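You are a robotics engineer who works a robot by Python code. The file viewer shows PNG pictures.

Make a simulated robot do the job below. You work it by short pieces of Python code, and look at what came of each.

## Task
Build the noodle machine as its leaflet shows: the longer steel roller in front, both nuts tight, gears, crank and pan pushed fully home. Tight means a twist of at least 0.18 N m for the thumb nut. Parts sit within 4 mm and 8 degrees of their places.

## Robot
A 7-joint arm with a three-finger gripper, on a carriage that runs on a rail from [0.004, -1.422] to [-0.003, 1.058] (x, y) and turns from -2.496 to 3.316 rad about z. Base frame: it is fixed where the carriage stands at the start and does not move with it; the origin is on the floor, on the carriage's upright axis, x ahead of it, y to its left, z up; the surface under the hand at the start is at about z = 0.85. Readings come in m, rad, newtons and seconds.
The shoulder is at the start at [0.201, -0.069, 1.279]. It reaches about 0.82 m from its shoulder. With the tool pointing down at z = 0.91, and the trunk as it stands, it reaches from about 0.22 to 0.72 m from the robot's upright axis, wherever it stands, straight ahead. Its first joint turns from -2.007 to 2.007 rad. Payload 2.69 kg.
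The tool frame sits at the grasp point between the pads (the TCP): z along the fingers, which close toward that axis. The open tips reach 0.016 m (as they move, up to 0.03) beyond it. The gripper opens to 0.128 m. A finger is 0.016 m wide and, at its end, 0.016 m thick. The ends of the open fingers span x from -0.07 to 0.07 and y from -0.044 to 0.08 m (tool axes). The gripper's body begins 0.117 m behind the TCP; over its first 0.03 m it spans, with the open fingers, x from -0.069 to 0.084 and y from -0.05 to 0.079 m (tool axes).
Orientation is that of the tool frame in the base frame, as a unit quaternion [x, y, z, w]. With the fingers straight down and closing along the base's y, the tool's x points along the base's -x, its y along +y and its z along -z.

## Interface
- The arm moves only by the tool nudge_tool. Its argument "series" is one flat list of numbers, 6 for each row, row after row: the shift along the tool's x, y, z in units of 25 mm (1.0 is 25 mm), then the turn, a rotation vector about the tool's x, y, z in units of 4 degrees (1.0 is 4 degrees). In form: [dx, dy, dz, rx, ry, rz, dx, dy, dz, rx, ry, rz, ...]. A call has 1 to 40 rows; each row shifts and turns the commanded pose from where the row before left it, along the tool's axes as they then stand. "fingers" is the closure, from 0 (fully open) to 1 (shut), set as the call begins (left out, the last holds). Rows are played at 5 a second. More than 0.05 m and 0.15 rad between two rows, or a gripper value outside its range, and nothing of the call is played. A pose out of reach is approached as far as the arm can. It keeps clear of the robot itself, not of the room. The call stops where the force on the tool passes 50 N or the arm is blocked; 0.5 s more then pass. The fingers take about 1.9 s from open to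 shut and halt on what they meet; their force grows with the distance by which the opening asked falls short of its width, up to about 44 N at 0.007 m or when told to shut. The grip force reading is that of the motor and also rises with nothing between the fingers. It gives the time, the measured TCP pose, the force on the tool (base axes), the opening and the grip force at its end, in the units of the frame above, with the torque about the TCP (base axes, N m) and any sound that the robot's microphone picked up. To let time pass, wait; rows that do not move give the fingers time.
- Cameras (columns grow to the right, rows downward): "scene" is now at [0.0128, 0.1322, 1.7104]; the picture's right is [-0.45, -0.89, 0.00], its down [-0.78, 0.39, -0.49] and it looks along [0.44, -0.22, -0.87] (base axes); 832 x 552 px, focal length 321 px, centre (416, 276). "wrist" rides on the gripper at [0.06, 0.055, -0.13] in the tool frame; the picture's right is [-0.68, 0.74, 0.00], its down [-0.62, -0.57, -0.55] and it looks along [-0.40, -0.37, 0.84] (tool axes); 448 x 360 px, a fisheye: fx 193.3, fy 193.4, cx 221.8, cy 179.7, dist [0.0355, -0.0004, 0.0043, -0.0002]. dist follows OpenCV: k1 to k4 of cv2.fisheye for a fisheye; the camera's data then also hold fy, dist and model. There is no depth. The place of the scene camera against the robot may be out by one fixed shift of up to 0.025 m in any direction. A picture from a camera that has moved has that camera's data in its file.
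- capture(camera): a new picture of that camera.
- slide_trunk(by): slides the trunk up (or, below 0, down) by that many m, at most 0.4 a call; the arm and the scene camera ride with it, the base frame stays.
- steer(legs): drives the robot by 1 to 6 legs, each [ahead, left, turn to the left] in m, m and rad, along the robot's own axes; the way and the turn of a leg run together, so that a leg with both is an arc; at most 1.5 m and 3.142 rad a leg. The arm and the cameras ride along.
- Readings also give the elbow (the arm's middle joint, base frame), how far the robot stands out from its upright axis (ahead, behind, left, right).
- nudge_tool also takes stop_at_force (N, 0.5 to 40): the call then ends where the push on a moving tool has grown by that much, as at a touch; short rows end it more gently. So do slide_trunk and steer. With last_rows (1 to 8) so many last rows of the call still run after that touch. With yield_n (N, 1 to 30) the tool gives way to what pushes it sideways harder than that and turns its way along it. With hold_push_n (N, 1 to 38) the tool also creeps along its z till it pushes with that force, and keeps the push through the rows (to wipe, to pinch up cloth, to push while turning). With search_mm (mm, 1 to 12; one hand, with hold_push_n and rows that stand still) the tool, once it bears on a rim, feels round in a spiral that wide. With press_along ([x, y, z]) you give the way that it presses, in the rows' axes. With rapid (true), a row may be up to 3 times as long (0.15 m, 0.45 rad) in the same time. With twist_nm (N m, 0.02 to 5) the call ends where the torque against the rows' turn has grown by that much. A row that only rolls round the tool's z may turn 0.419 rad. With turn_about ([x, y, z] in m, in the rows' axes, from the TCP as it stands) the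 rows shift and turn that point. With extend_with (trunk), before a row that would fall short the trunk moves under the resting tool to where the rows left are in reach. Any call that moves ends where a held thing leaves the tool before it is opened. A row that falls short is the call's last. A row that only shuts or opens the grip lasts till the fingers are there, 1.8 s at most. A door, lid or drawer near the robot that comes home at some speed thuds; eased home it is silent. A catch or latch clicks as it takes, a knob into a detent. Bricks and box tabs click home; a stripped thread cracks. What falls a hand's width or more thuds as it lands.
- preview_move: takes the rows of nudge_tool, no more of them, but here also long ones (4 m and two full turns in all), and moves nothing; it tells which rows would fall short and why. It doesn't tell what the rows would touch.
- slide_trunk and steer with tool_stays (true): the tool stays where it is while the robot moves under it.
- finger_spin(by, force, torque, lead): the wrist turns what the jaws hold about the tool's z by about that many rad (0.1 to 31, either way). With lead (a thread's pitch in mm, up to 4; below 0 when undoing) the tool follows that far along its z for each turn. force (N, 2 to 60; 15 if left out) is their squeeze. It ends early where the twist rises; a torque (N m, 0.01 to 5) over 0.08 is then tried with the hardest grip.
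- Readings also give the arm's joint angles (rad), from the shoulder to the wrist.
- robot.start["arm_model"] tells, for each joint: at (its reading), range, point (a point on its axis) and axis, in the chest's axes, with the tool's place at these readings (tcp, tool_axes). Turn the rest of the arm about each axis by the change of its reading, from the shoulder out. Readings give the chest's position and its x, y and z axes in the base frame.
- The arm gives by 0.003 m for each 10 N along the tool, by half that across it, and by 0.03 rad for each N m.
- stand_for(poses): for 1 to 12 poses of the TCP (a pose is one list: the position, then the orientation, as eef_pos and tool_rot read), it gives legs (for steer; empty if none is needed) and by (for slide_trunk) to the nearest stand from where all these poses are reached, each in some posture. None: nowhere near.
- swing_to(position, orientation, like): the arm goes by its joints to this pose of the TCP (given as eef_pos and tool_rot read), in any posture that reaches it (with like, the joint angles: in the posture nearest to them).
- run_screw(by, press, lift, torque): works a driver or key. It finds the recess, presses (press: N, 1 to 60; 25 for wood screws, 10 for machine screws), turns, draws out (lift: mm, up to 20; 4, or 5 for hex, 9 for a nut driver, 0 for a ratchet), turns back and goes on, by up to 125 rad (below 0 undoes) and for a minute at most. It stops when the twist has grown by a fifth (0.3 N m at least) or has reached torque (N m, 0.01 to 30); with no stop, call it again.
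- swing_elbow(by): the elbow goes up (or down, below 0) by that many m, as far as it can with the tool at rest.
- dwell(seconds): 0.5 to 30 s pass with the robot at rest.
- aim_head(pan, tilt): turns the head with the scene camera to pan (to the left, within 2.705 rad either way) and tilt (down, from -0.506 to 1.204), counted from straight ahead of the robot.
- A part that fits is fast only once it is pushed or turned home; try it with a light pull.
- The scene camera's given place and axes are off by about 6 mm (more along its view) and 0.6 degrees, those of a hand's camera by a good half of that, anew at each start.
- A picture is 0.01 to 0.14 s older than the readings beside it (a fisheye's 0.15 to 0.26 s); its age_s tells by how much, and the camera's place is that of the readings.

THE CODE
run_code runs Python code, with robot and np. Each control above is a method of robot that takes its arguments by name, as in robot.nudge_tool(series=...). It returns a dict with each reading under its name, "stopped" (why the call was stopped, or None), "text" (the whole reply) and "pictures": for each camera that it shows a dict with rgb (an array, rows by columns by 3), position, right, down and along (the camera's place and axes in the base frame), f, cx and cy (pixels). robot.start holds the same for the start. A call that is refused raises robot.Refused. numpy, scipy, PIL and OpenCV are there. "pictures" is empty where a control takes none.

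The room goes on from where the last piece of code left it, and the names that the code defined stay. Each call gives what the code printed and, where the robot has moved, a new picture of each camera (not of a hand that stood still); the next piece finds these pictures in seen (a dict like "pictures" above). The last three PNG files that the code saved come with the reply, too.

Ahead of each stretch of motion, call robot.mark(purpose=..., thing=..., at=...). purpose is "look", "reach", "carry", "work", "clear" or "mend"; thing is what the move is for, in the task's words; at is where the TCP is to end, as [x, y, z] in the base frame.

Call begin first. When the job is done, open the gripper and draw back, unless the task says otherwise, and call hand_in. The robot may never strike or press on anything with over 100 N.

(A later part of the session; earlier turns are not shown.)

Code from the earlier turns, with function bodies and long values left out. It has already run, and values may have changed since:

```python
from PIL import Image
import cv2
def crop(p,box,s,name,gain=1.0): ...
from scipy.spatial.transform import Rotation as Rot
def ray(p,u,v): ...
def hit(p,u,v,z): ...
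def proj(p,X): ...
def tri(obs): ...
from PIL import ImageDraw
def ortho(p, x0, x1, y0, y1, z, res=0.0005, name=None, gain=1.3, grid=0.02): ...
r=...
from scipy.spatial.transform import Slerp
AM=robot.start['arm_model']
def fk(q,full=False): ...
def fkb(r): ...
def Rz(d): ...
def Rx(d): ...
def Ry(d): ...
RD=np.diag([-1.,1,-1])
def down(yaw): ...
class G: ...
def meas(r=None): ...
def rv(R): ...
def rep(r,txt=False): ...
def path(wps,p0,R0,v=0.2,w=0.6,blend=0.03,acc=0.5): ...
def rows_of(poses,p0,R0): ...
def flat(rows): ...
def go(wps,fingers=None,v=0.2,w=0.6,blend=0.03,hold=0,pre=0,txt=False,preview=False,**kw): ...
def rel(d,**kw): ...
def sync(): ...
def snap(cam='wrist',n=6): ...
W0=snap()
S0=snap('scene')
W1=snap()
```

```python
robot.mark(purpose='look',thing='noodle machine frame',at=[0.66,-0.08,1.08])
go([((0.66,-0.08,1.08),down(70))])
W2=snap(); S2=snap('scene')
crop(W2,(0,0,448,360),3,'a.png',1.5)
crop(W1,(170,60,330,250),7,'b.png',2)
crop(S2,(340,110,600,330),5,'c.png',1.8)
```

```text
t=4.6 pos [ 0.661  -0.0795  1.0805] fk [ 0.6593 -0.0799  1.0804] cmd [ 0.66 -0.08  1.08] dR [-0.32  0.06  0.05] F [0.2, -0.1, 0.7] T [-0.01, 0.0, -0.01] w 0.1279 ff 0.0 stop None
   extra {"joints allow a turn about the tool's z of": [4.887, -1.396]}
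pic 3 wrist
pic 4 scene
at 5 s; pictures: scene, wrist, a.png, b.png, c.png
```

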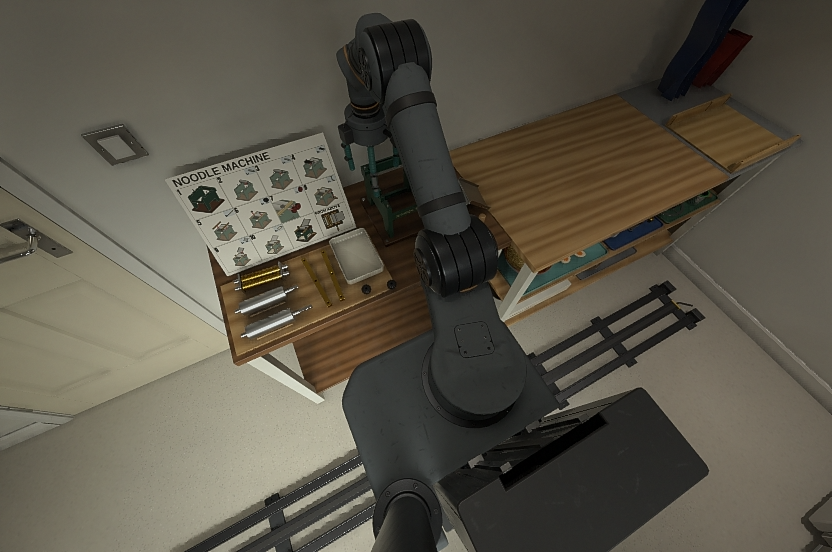

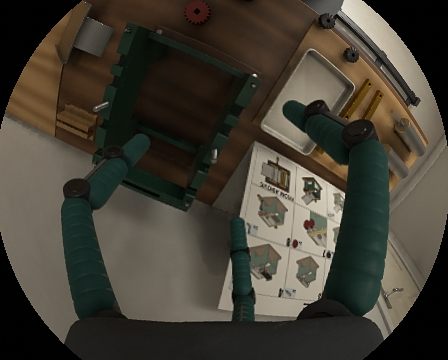

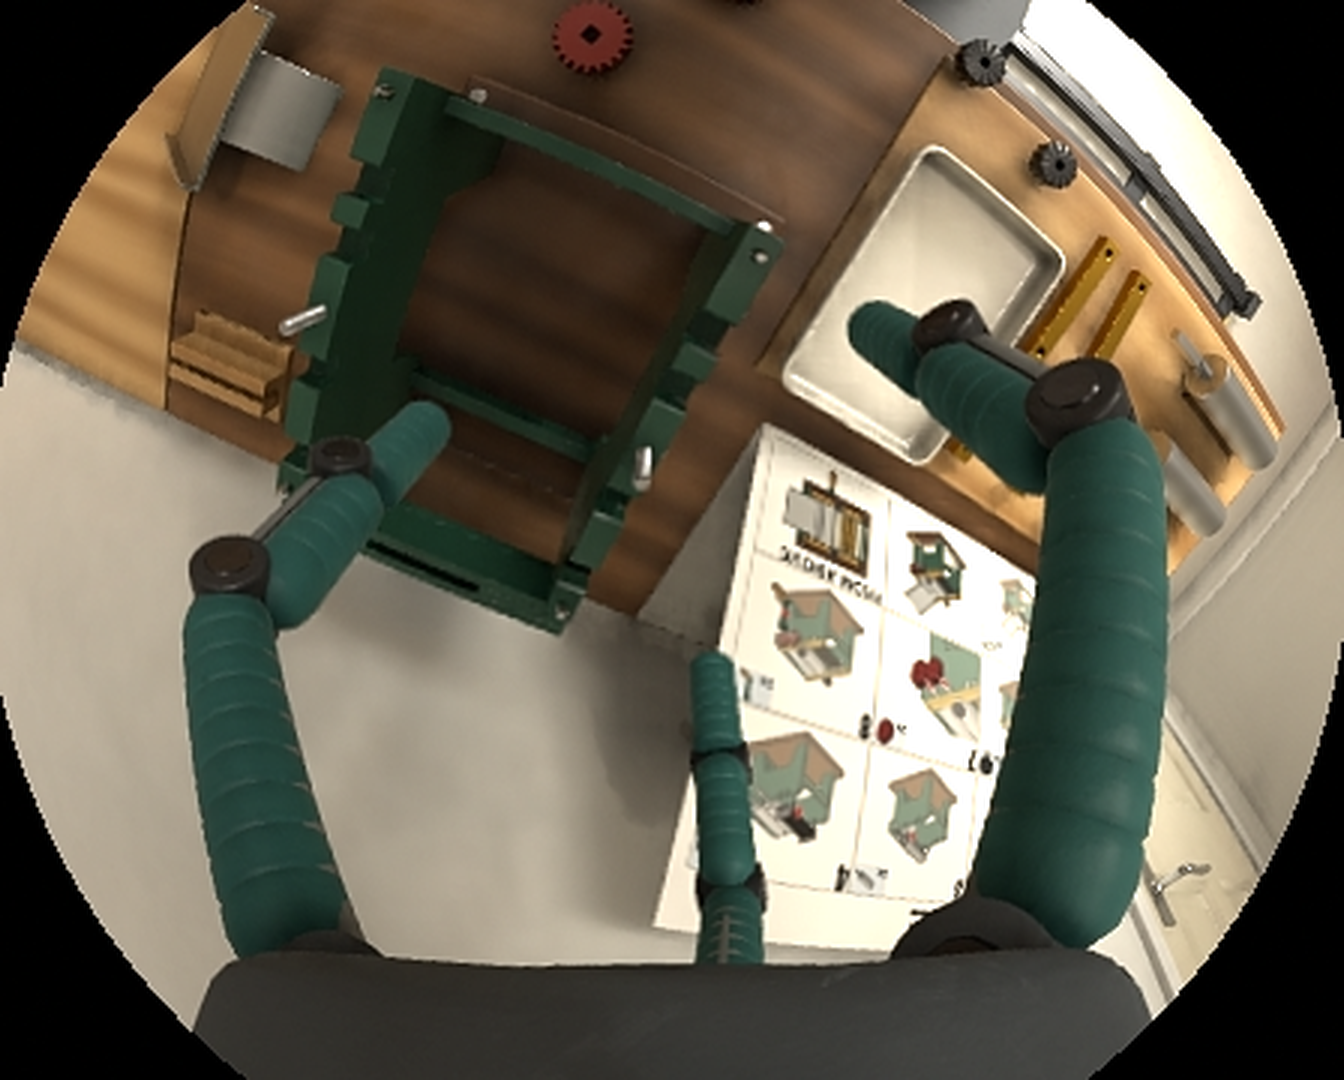

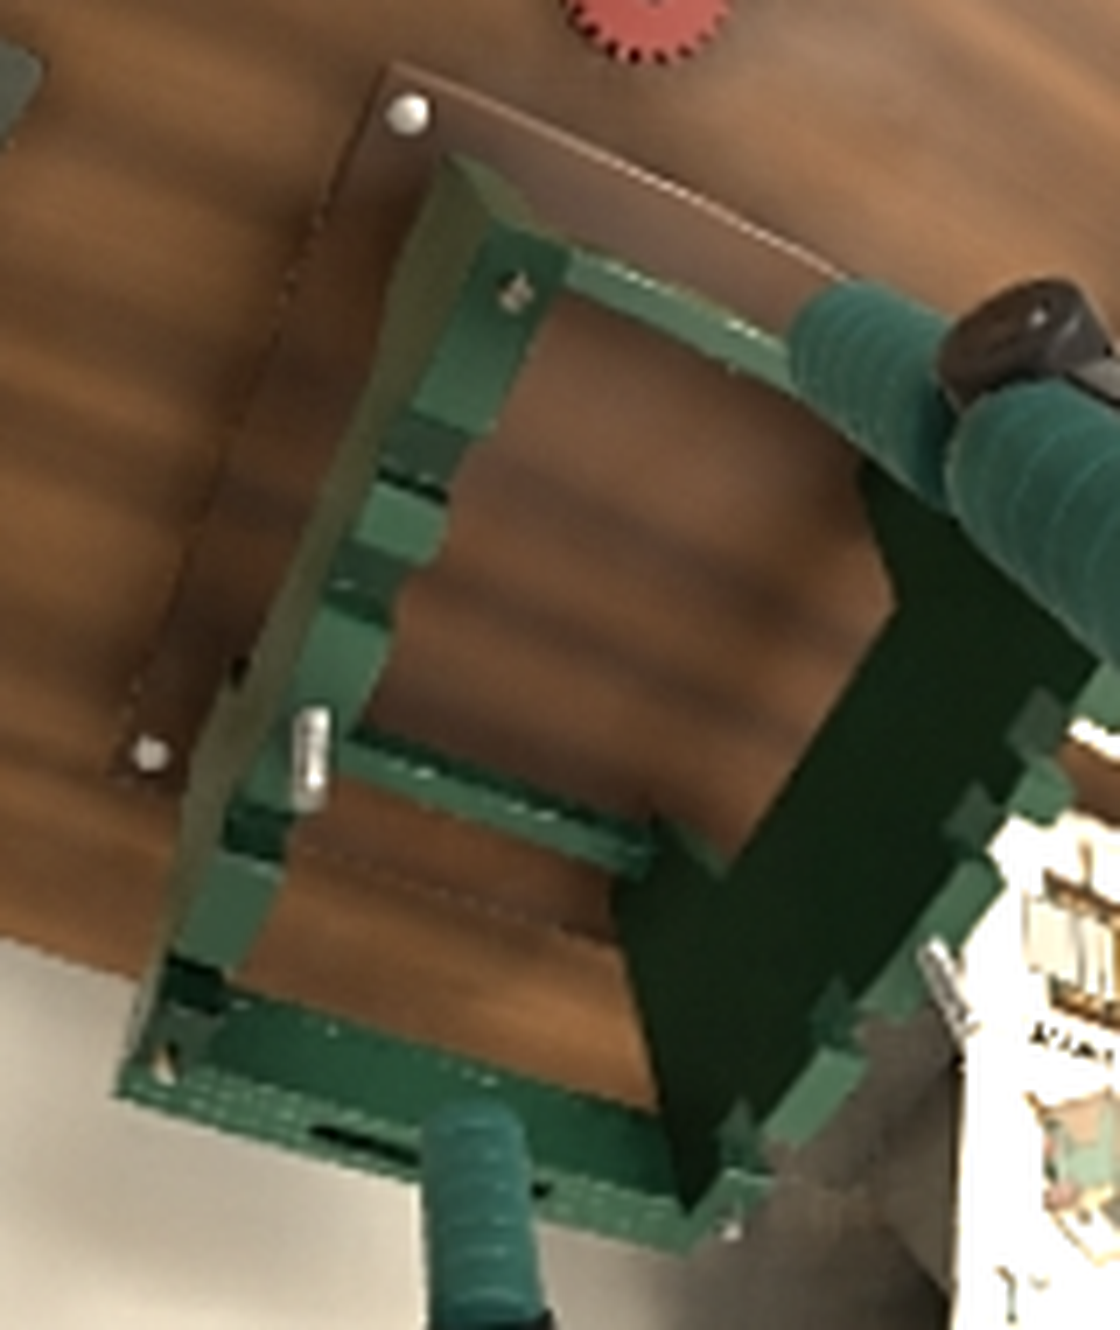

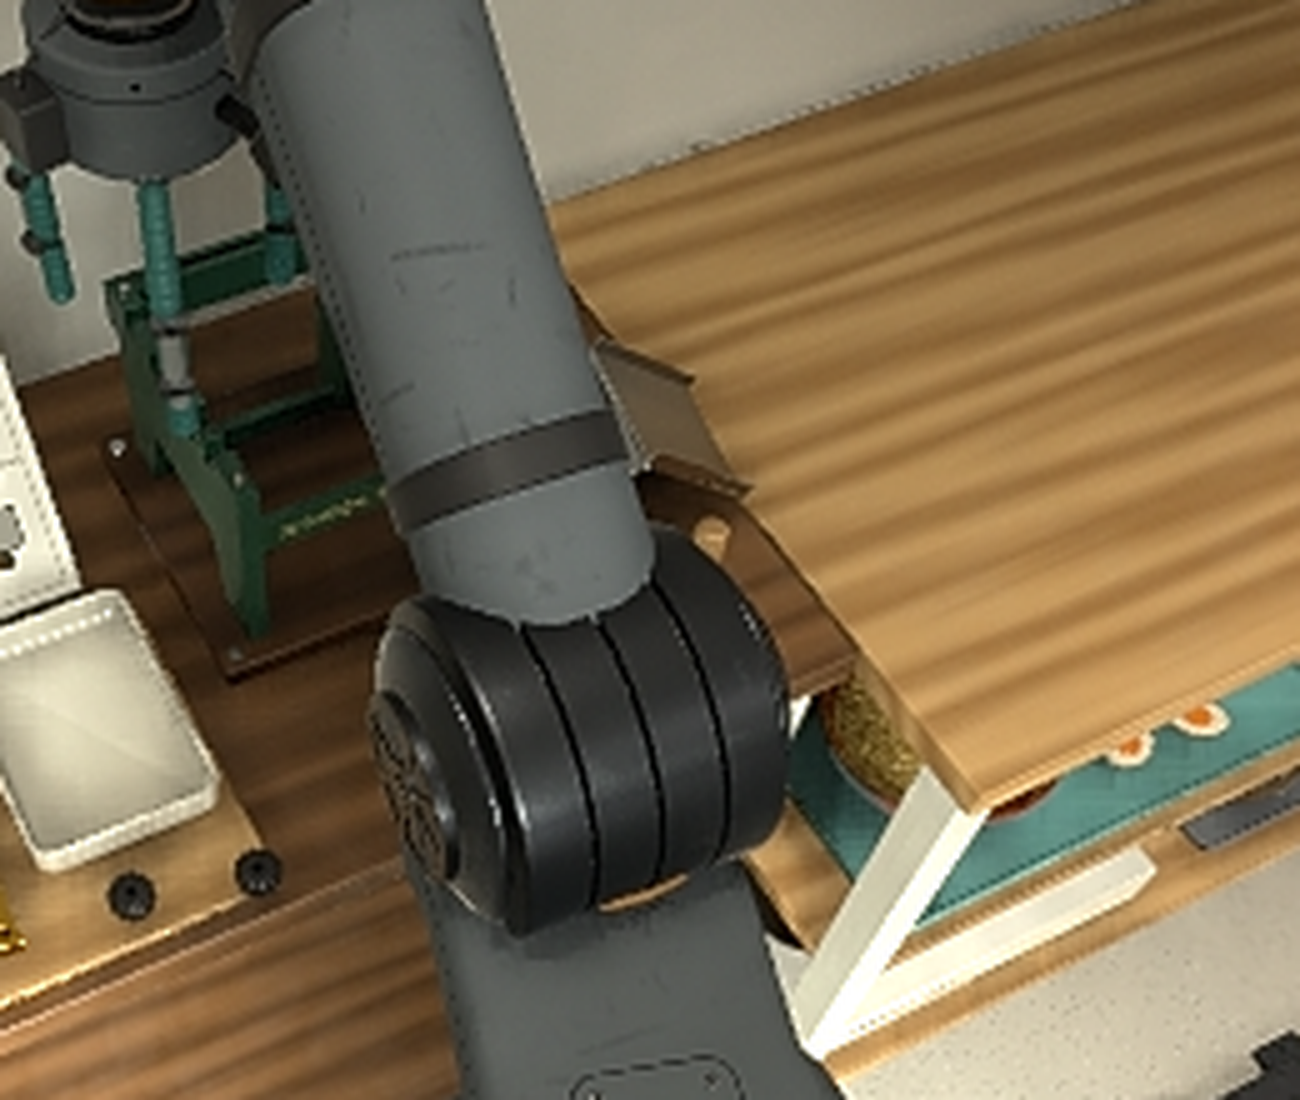

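```python
def c3(u,v,s=3,o=(0,0)): return (o[0]+u/s-.5,o[1]+v/s-.5)
o1=(170,60)
for n,a,b in [('studR top',c3(309,800,7,o1),c3(284,328)),('studL top',c3(966,1028,7,o1),c3(642,484)),('pinFR',c3(512,298,7,o1),c3(378,93)),('pinRL',c3(732,1230,7,o1),c3(560,614)),('screwFR',c3(408,113,7,o1),c3(478,96)),('gear2',c3(790,171),c3(591,35)),('nut2',c3(1110,198),c3(985,62)),('nut1',c3(1160,278),c3(1059,164)),('leaf TR',c3(900,930),c3(654,926)),('tongue a',c3(530,205),c3(342,88)),('tongue b',c3(484,288),c3(304,171)),('chute c',c3(477,138),c3(273,17)),('chute d',c3(388,320),c3(192,192)),('chute e',c3(320,246),c3(166,134))]:
    print(n,tri([(W1,*a),(W2,*b)]))
print('leaf BR',hit(W2,*c3(765,424),0.85))
a=ortho(W1,0.57,0.82,-0.25,-0.04,1.0,0.0003,None,2.2,0.02);b=ortho(W2,0.57,0.82,-0.25,-0.04,1.0,0.0003,None,2.5,0.02)
def hcat(ims,name):
    im=Image.new('RGB',(sum(i.width for i in ims),max(i.height for i in ims)));x=0
    for i in ims: im.paste(i,(x,0));x+=i.width
    if name: im.save(name)
    return im
def vcat(ims,name):
    im=Image.new('RGB',(max(i.width for i in ims),sum(i.height for i in ims)));x=0
    for i in ims: im.paste(i,(0,x));x+=i.height
    if name: im.save(name)
    return im
hcat([a,b],'a.png')
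```

```text
studR top (array([ 0.6787, -0.2241,  1.0259]), [array([-0.2,  0.5]), array([ 0.3, -0.5])])
studL top (array([ 0.6797, -0.0805,  1.0229]), [array([-0.1,  0.2]), array([ 0.1, -0.2])])
pinFR (array([ 0.5927, -0.2247,  1.0075]), [array([-0.3,  0.4]), array([ 0.3, -0.5])])
pinRL (array([ 0.7652, -0.0814,  1.0068]), [array([-0.1,  0.2]), array([ 0.1, -0.3])])
screwFR (array([ 0.5777, -0.244 ,  0.859 ]), [array([-0.3,  0.4]), array([ 0.3, -0.4])])
gear2 (array([ 0.5202, -0.2013,  0.8553]), [array([-0.4,  0.5]), array([ 0.4, -0.5])])
nut2 (array([ 0.4187, -0.0068,  0.8702]), [array([ 0.3, -0.2]), array([-0.3,  0.2])])
nut1 (array([0.436 , 0.0681, 0.8684]), [array([ 0.2, -0.2]), array([-0.3,  0.2])])
leaf TR (array([0.844 , 0.0093, 1.1079]), [array([-0. ,  0.6]), array([ 0.1, -0.8])])
tongue a (array([ 0.5984, -0.3376,  0.8458]), [array([-0.4,  0.8]), array([ 0.5, -0.8])])
tongue b (array([ 0.6598, -0.3521,  0.835 ]), [array([-0.2,  0.3]), array([ 0.2, -0.3])])
chute c (array([ 0.5686, -0.3656,  0.9002]), [array([-0.7,  1.4]), array([ 0.7, -1.3])])
chute d (array([ 0.6794, -0.3876,  0.9017]), [array([-0.4,  0.8]), array([ 0.4, -0.7])])
chute e (array([ 0.6604, -0.4689,  0.8526]), [array([-0.3,  0.6]), array([ 0.3, -0.5])])
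leaf BR [0.6854 0.0048 0.85  ]
at 5 s; pictures: a.png
```

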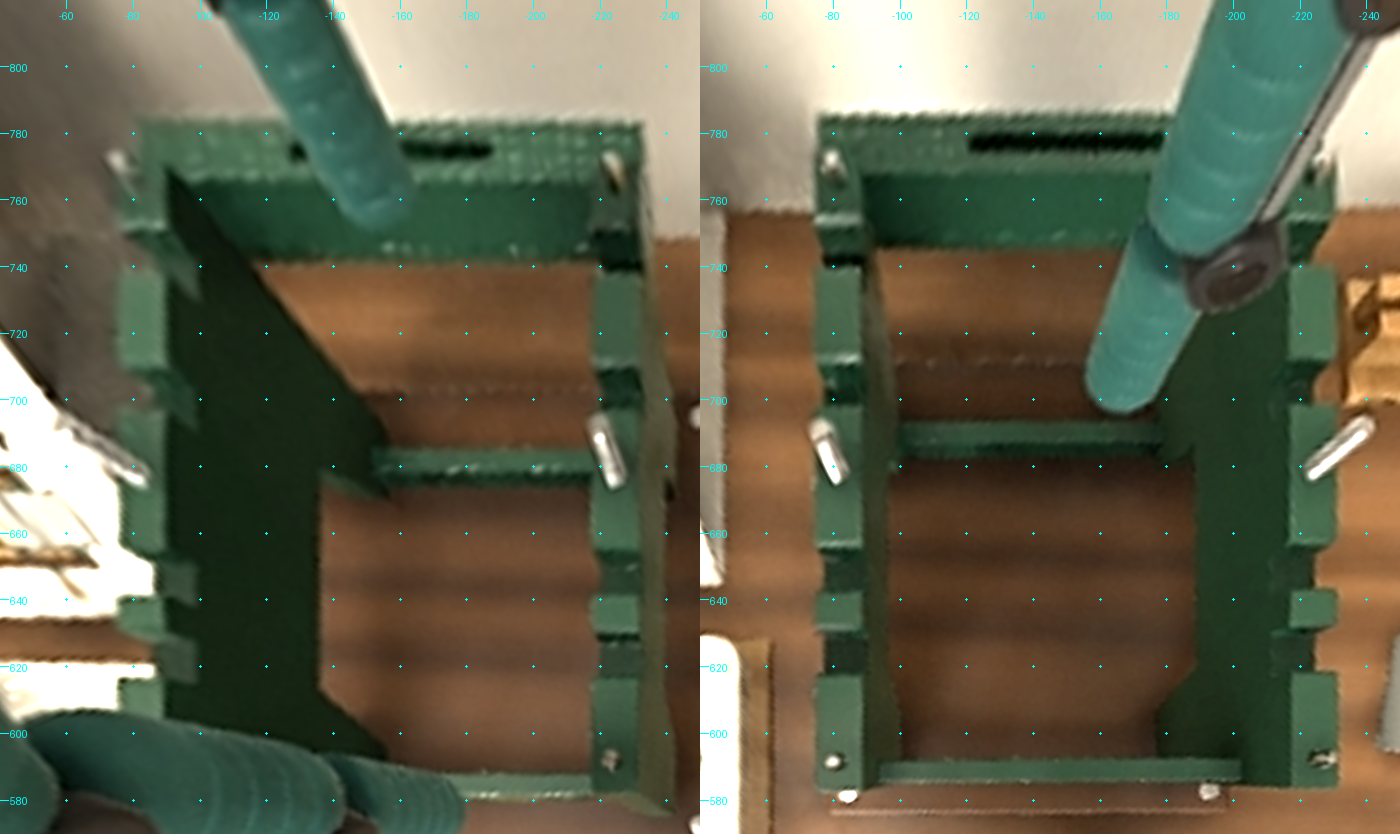

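```python
robot.mark(purpose='look',thing='leaflet',at=[0.62,0.20,0.98])
go([((0.65,0.04,1.07),down(72)),((0.62,0.20,0.98),down(75))],blend=0.06)
W3=snap(); S3=snap('scene')
crop(W3,(0,0,448,360),3,'a.png',1.2)
def plane(p,O,U,V,w,h,res,name=None,gain=1.0):
    O,U,V=map(np.array,(O,U,V))
    a,b=np.meshgrid(np.arange(0,w,res),np.arange(0,h,res))
    uv=proj(p,O+a[...,None]*U+b[...,None]*V).astype(np.float32)
    im=Image.fromarray(np.clip(cv2.remap(np.ascontiguousarray(p['rgb']),uv[...,0],uv[...,1],cv2.INTER_CUBIC)*float(gain),0,255).astype(np.uint8))
    if name: im.save(name)
    return im
V=np.array([0.685-0.844,0,0.85-1.108]);V/=np.linalg.norm(V)
plane(W3,(0.844,0.44,1.108),(0,-1,0),V,0.44,0.31,0.0003,'b.png')
crop(S3,(380,140,520,290),8,'c.png',2)
```

```text
t=7.1 pos [0.6189 0.2024 0.9833] fk [0.619  0.201  0.9823] cmd [0.62 0.2  0.98] dR [ 0.07 -0.09 -0.11] F [-0.7, -0.3, 0.1] T [0.04, 0.04, 0.03] w 0.1279 ff 0.0 stop None
   extra {"joints allow a turn about the tool's z of": [4.189, -1.92]}
pic 5 wrist
pic 6 scene
at 7 s; pictures: scene, wrist, a.png, b.png, c.png
```

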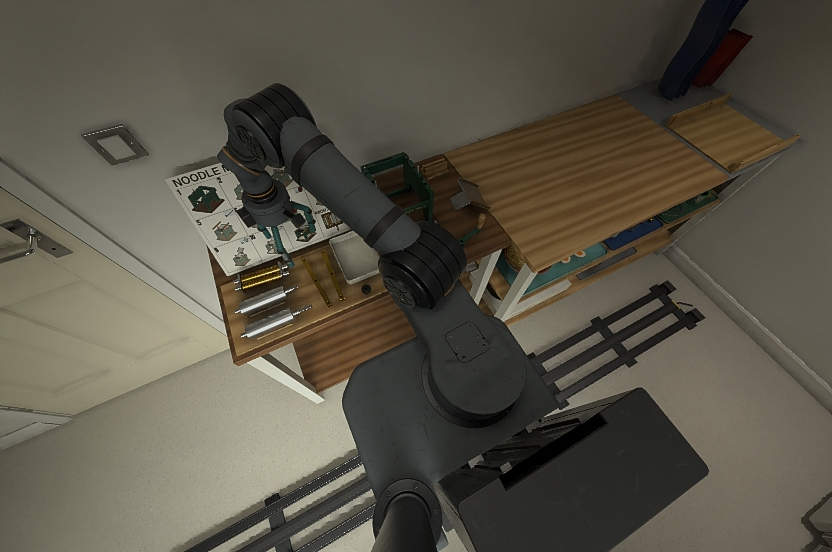

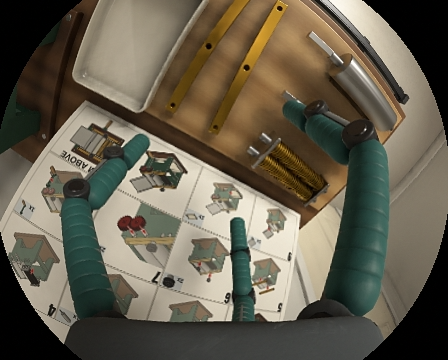

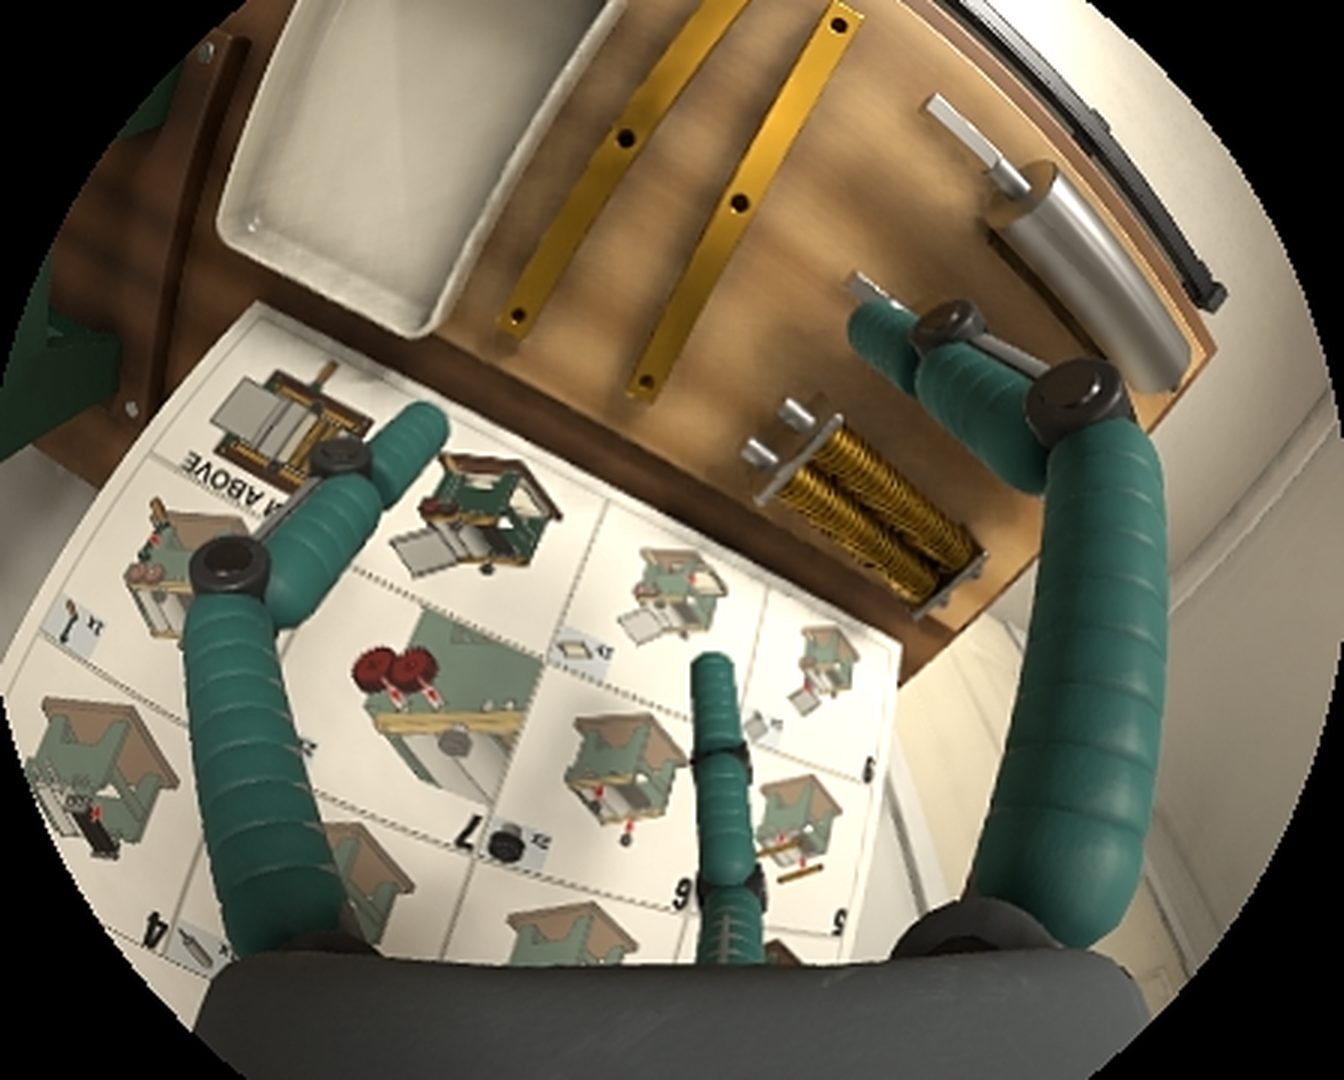

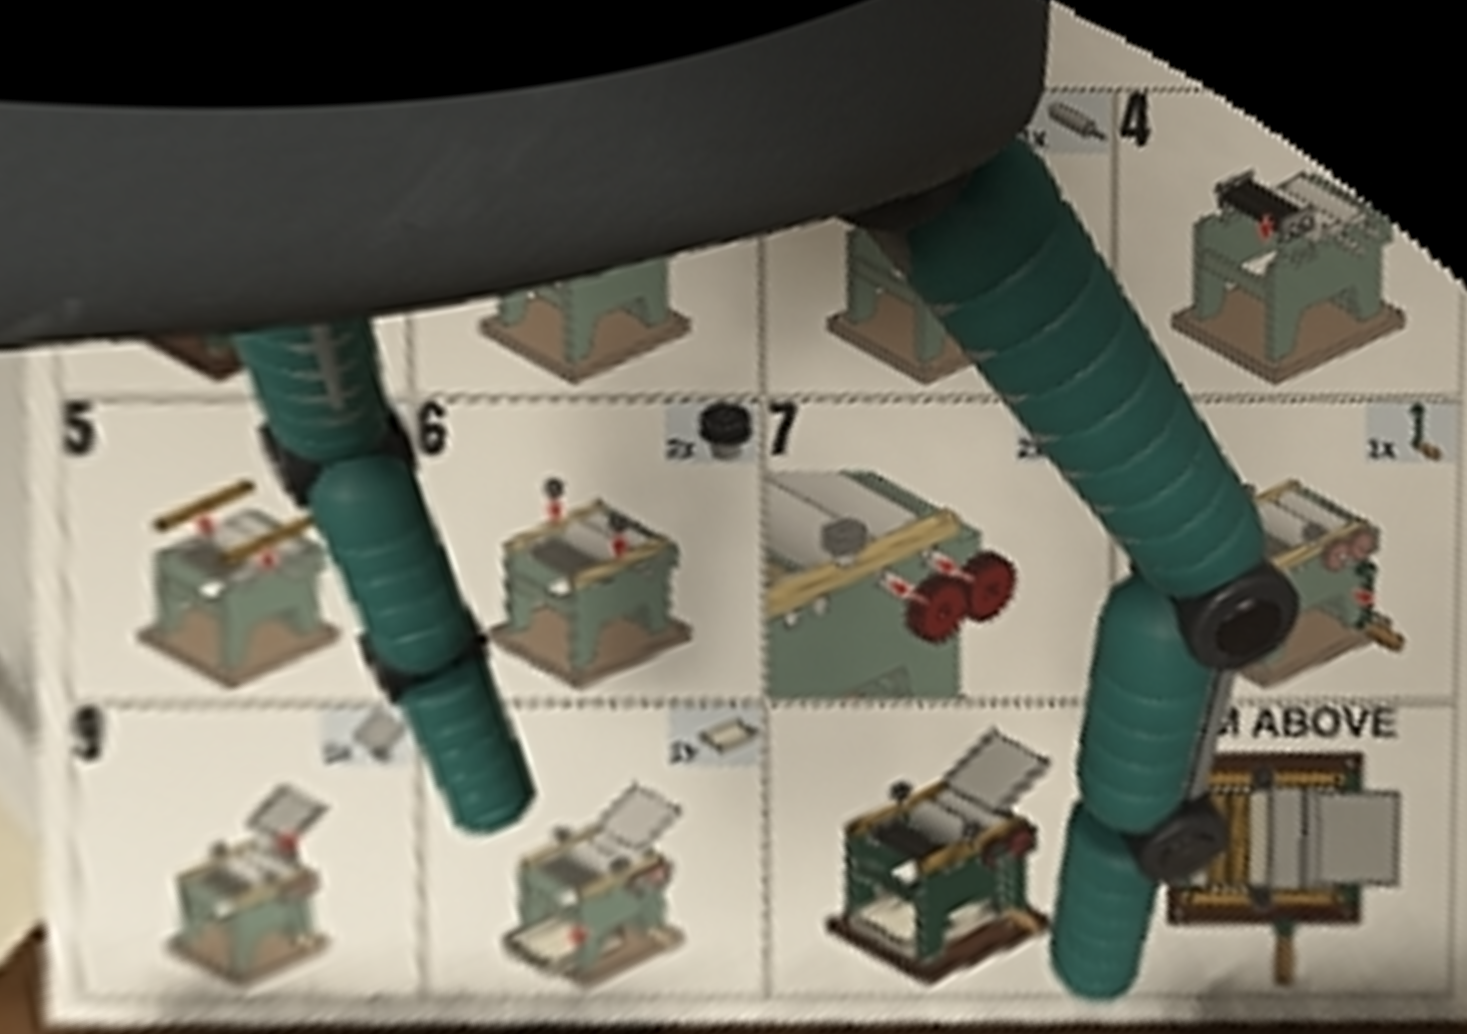

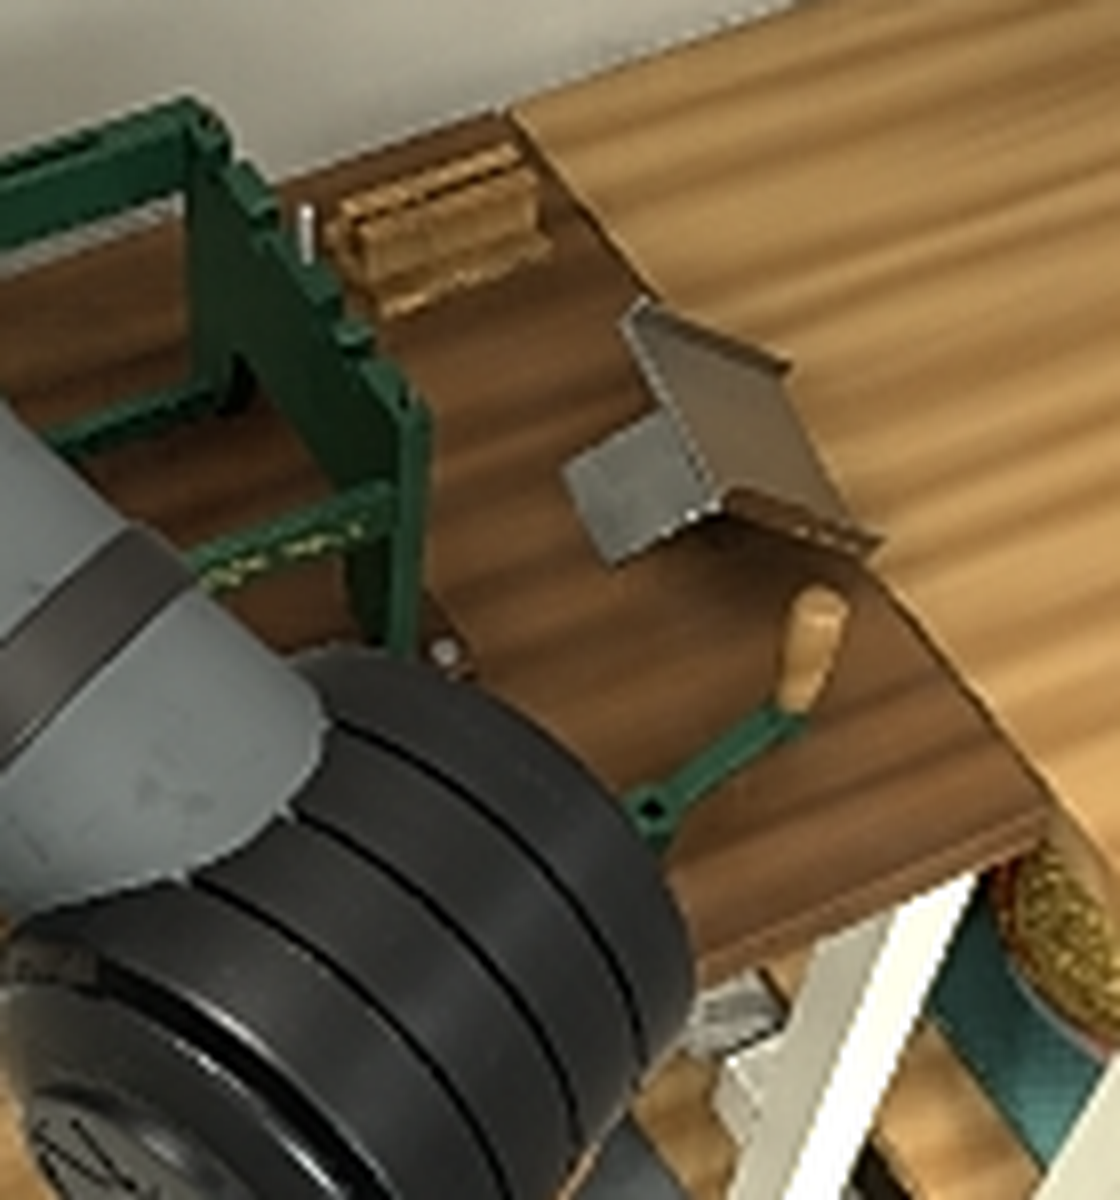

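```python
robot.mark(purpose='reach',thing='shorter steel roller',at=[0.545,0.345,0.885])
go([((0.545,0.335,0.955),down(90))],fingers=0.4)
W4=snap()
crop(W4,(0,0,448,360),3,'a.png',1.2)
a=ortho(W3,0.41,0.68,0.21,0.44,0.872,0.0003,None,1.3,0.02);b=ortho(W4,0.41,0.68,0.21,0.44,0.872,0.0003,None,1.3,0.02)
hcat([a,b],'b.png')
for p in [W0,W1,W2,W3,W4]:
    q,R=meas(p['r']); Rc=np.array([p['right'],p['down'],p['along']]).T
    print(R.T@(p['position']-q), p['cR'].T@(p['position']-p['cp']), np.degrees(rv(R.T@Rc)), np.degrees(rv(p['cR'].T@Rc)), np.degrees(rv(fkb(p['r'])[1].T@Rc)),fkb(p['r'])[1].T@(p['position']-fkb(p['r'])[0]))
```

```text
t=8.9 pos [0.5451 0.3341 0.9552] fk [0.544  0.3351 0.9561] cmd [0.545 0.335 0.955] dR [-0.   -0.16 -0.24] F [-0.2, 1.1, -0.6] T [-0.01, -0.01, 0.0] w 0.0771 ff 0.0 stop None
   extra {"joints allow a turn about the tool's z of": [4.189, -1.92]}
pic 7 wrist
[ 0.059   0.0574 -0.1286] [ 0.0593  0.0574 -0.1285] [-16.7363 -38.0965 127.9998] [-16.8664 -38.1574 127.9987] [-16.8472 -38.1737 127.9558] [ 0.0585  0.0559 -0.1281]
[ 0.059   0.056  -0.1282] [ 0.0587  0.0551 -0.1286] [-16.9021 -38.4385 128.0596] [-16.7257 -38.2193 128.173 ] [-16.7201 -38.4655 128.0629] [ 0.0585  0.0543 -0.1283]
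[ 0.0598  0.0546 -0.1283] [ 0.0584  0.0539 -0.1291] [-16.7286 -38.2846 127.8654] [-16.3524 -38.1621 127.7983] [-16.7259 -38.342  127.9395] [ 0.0588  0.0533 -0.1284]
[ 0.0602  0.0555 -0.1273] [ 0.0583  0.0575 -0.1304] [-16.6422 -38.2097 128.0763] [-16.6794 -38.3671 128.1569] [-16.7597 -38.2157 127.9019] [ 0.0592  0.0559 -0.1281]
[ 0.0576  0.0573 -0.1297] [ 0.0583  0.0578 -0.1297] [-16.8395 -38.2403 127.9602] [-16.6921 -38.4874 128.1272] [-16.8621 -38.1111 128.004 ] [ 0.0586  0.056  -0.1289]
at 9 s; pictures: scene, wrist, a.png, b.png
```

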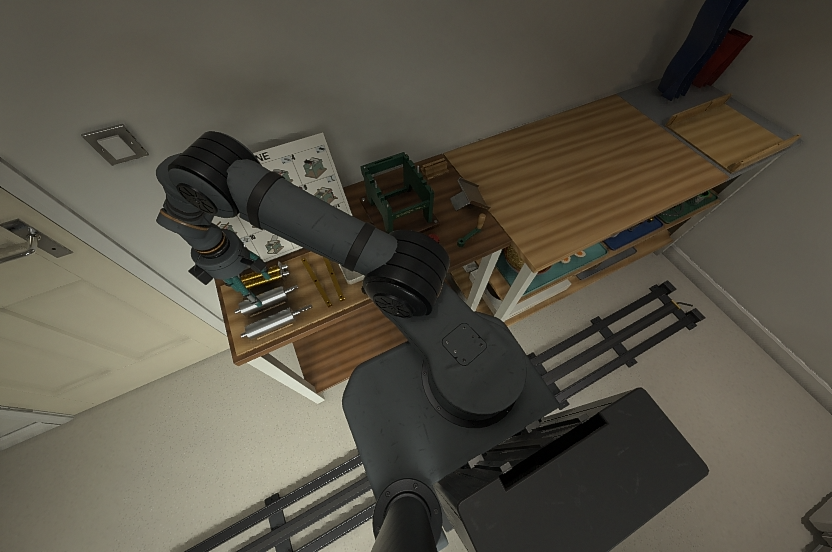

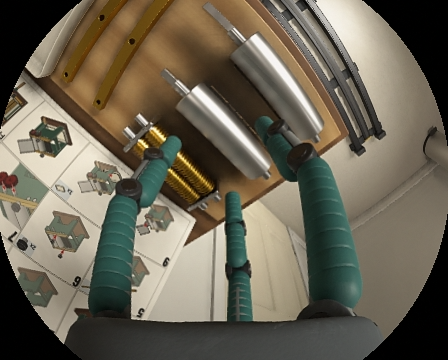

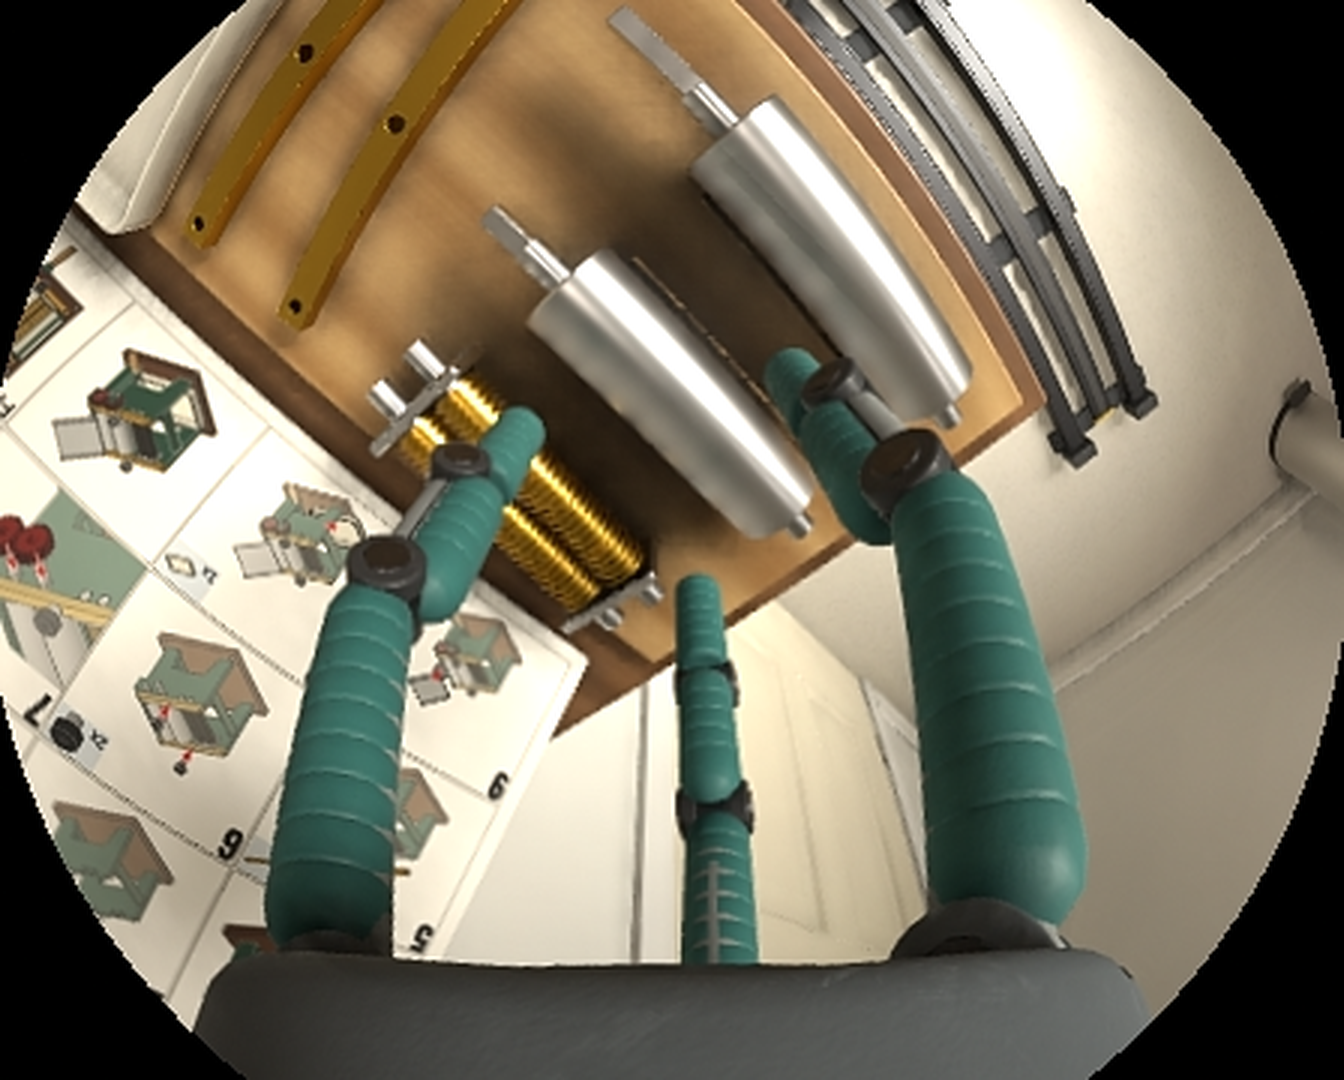

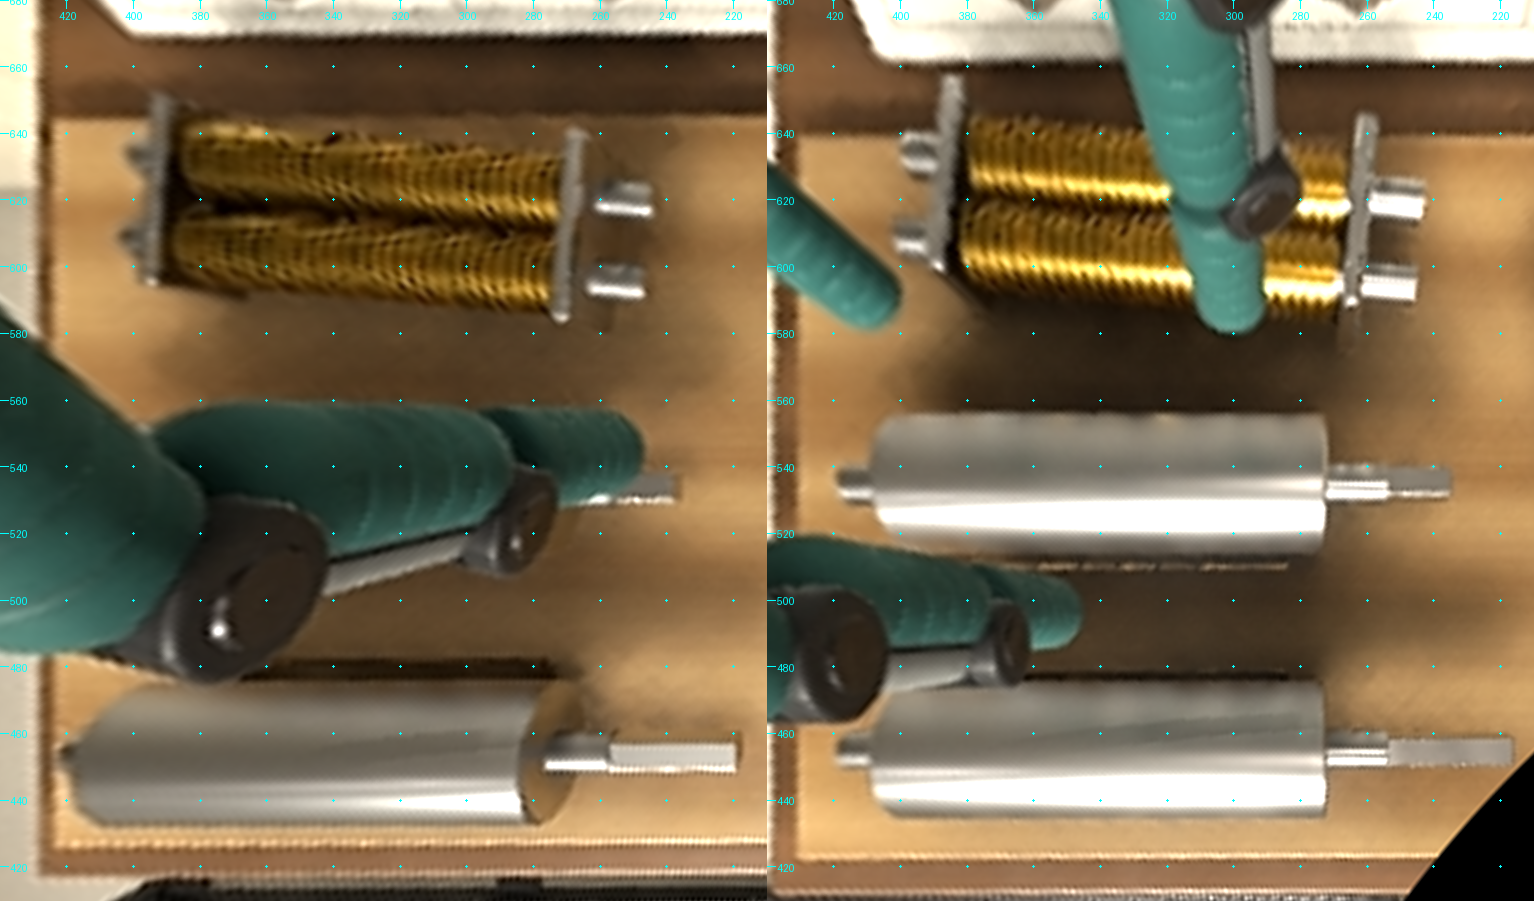

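```python
HE_p=np.array([0.0588,0.0558,-0.1285]); HE_R=Rot.from_rotvec(np.radians([-16.77,-38.26,127.99])).as_matrix()
def camat(p,pos,Rc):
    q=dict(p); q['position']=np.array(pos); q['right'],q['down'],q['along']=Rc[:,0],Rc[:,1],Rc[:,2]; return q
def toolcam(p): return camat(p,HE_p,HE_R)
FA=[90,-30,210]
def fdir(i): a=np.radians(FA[i]); return np.array([np.cos(a),np.sin(a),0])
def gridded(im,a0,b0,res,step=0.01,sa=1,sb=1):
    d=ImageDraw.Draw(im)
    As=[k*step for k in range(-300,300) if 0<=(k*step-a0)*sa/res<im.width]; Bs=[k*step for k in range(-300,300) if 0<=(k*step-b0)*sb/res<im.height]
    for a in As:
        c=(a-a0)*sa/res; d.text((c-6,2),'%.0f'%(a*1000),fill=(0,255,255))
        for b in Bs:
            r=(b-b0)*sb/res; d.ellipse([c-1,r-1,c+1,r+1],fill=(255,255,0))
    for b in Bs: d.text((2,(b-b0)*sb/res-5),'%.0f'%(b*1000),fill=(0,255,255))
    return im
ims=[]
for p in [W0,W4]:
    for i in (0,1):
        ims.append(gridded(plane(toolcam(p),np.array([0,0,-0.12])+0.02*fdir(i),fdir(i),(0,0,1),0.08,0.16,0.0002,None,1.4),0.02,-0.12,0.0002))
hcat(ims,'a.png')
```

```text
at 9 s; pictures: a.png
```

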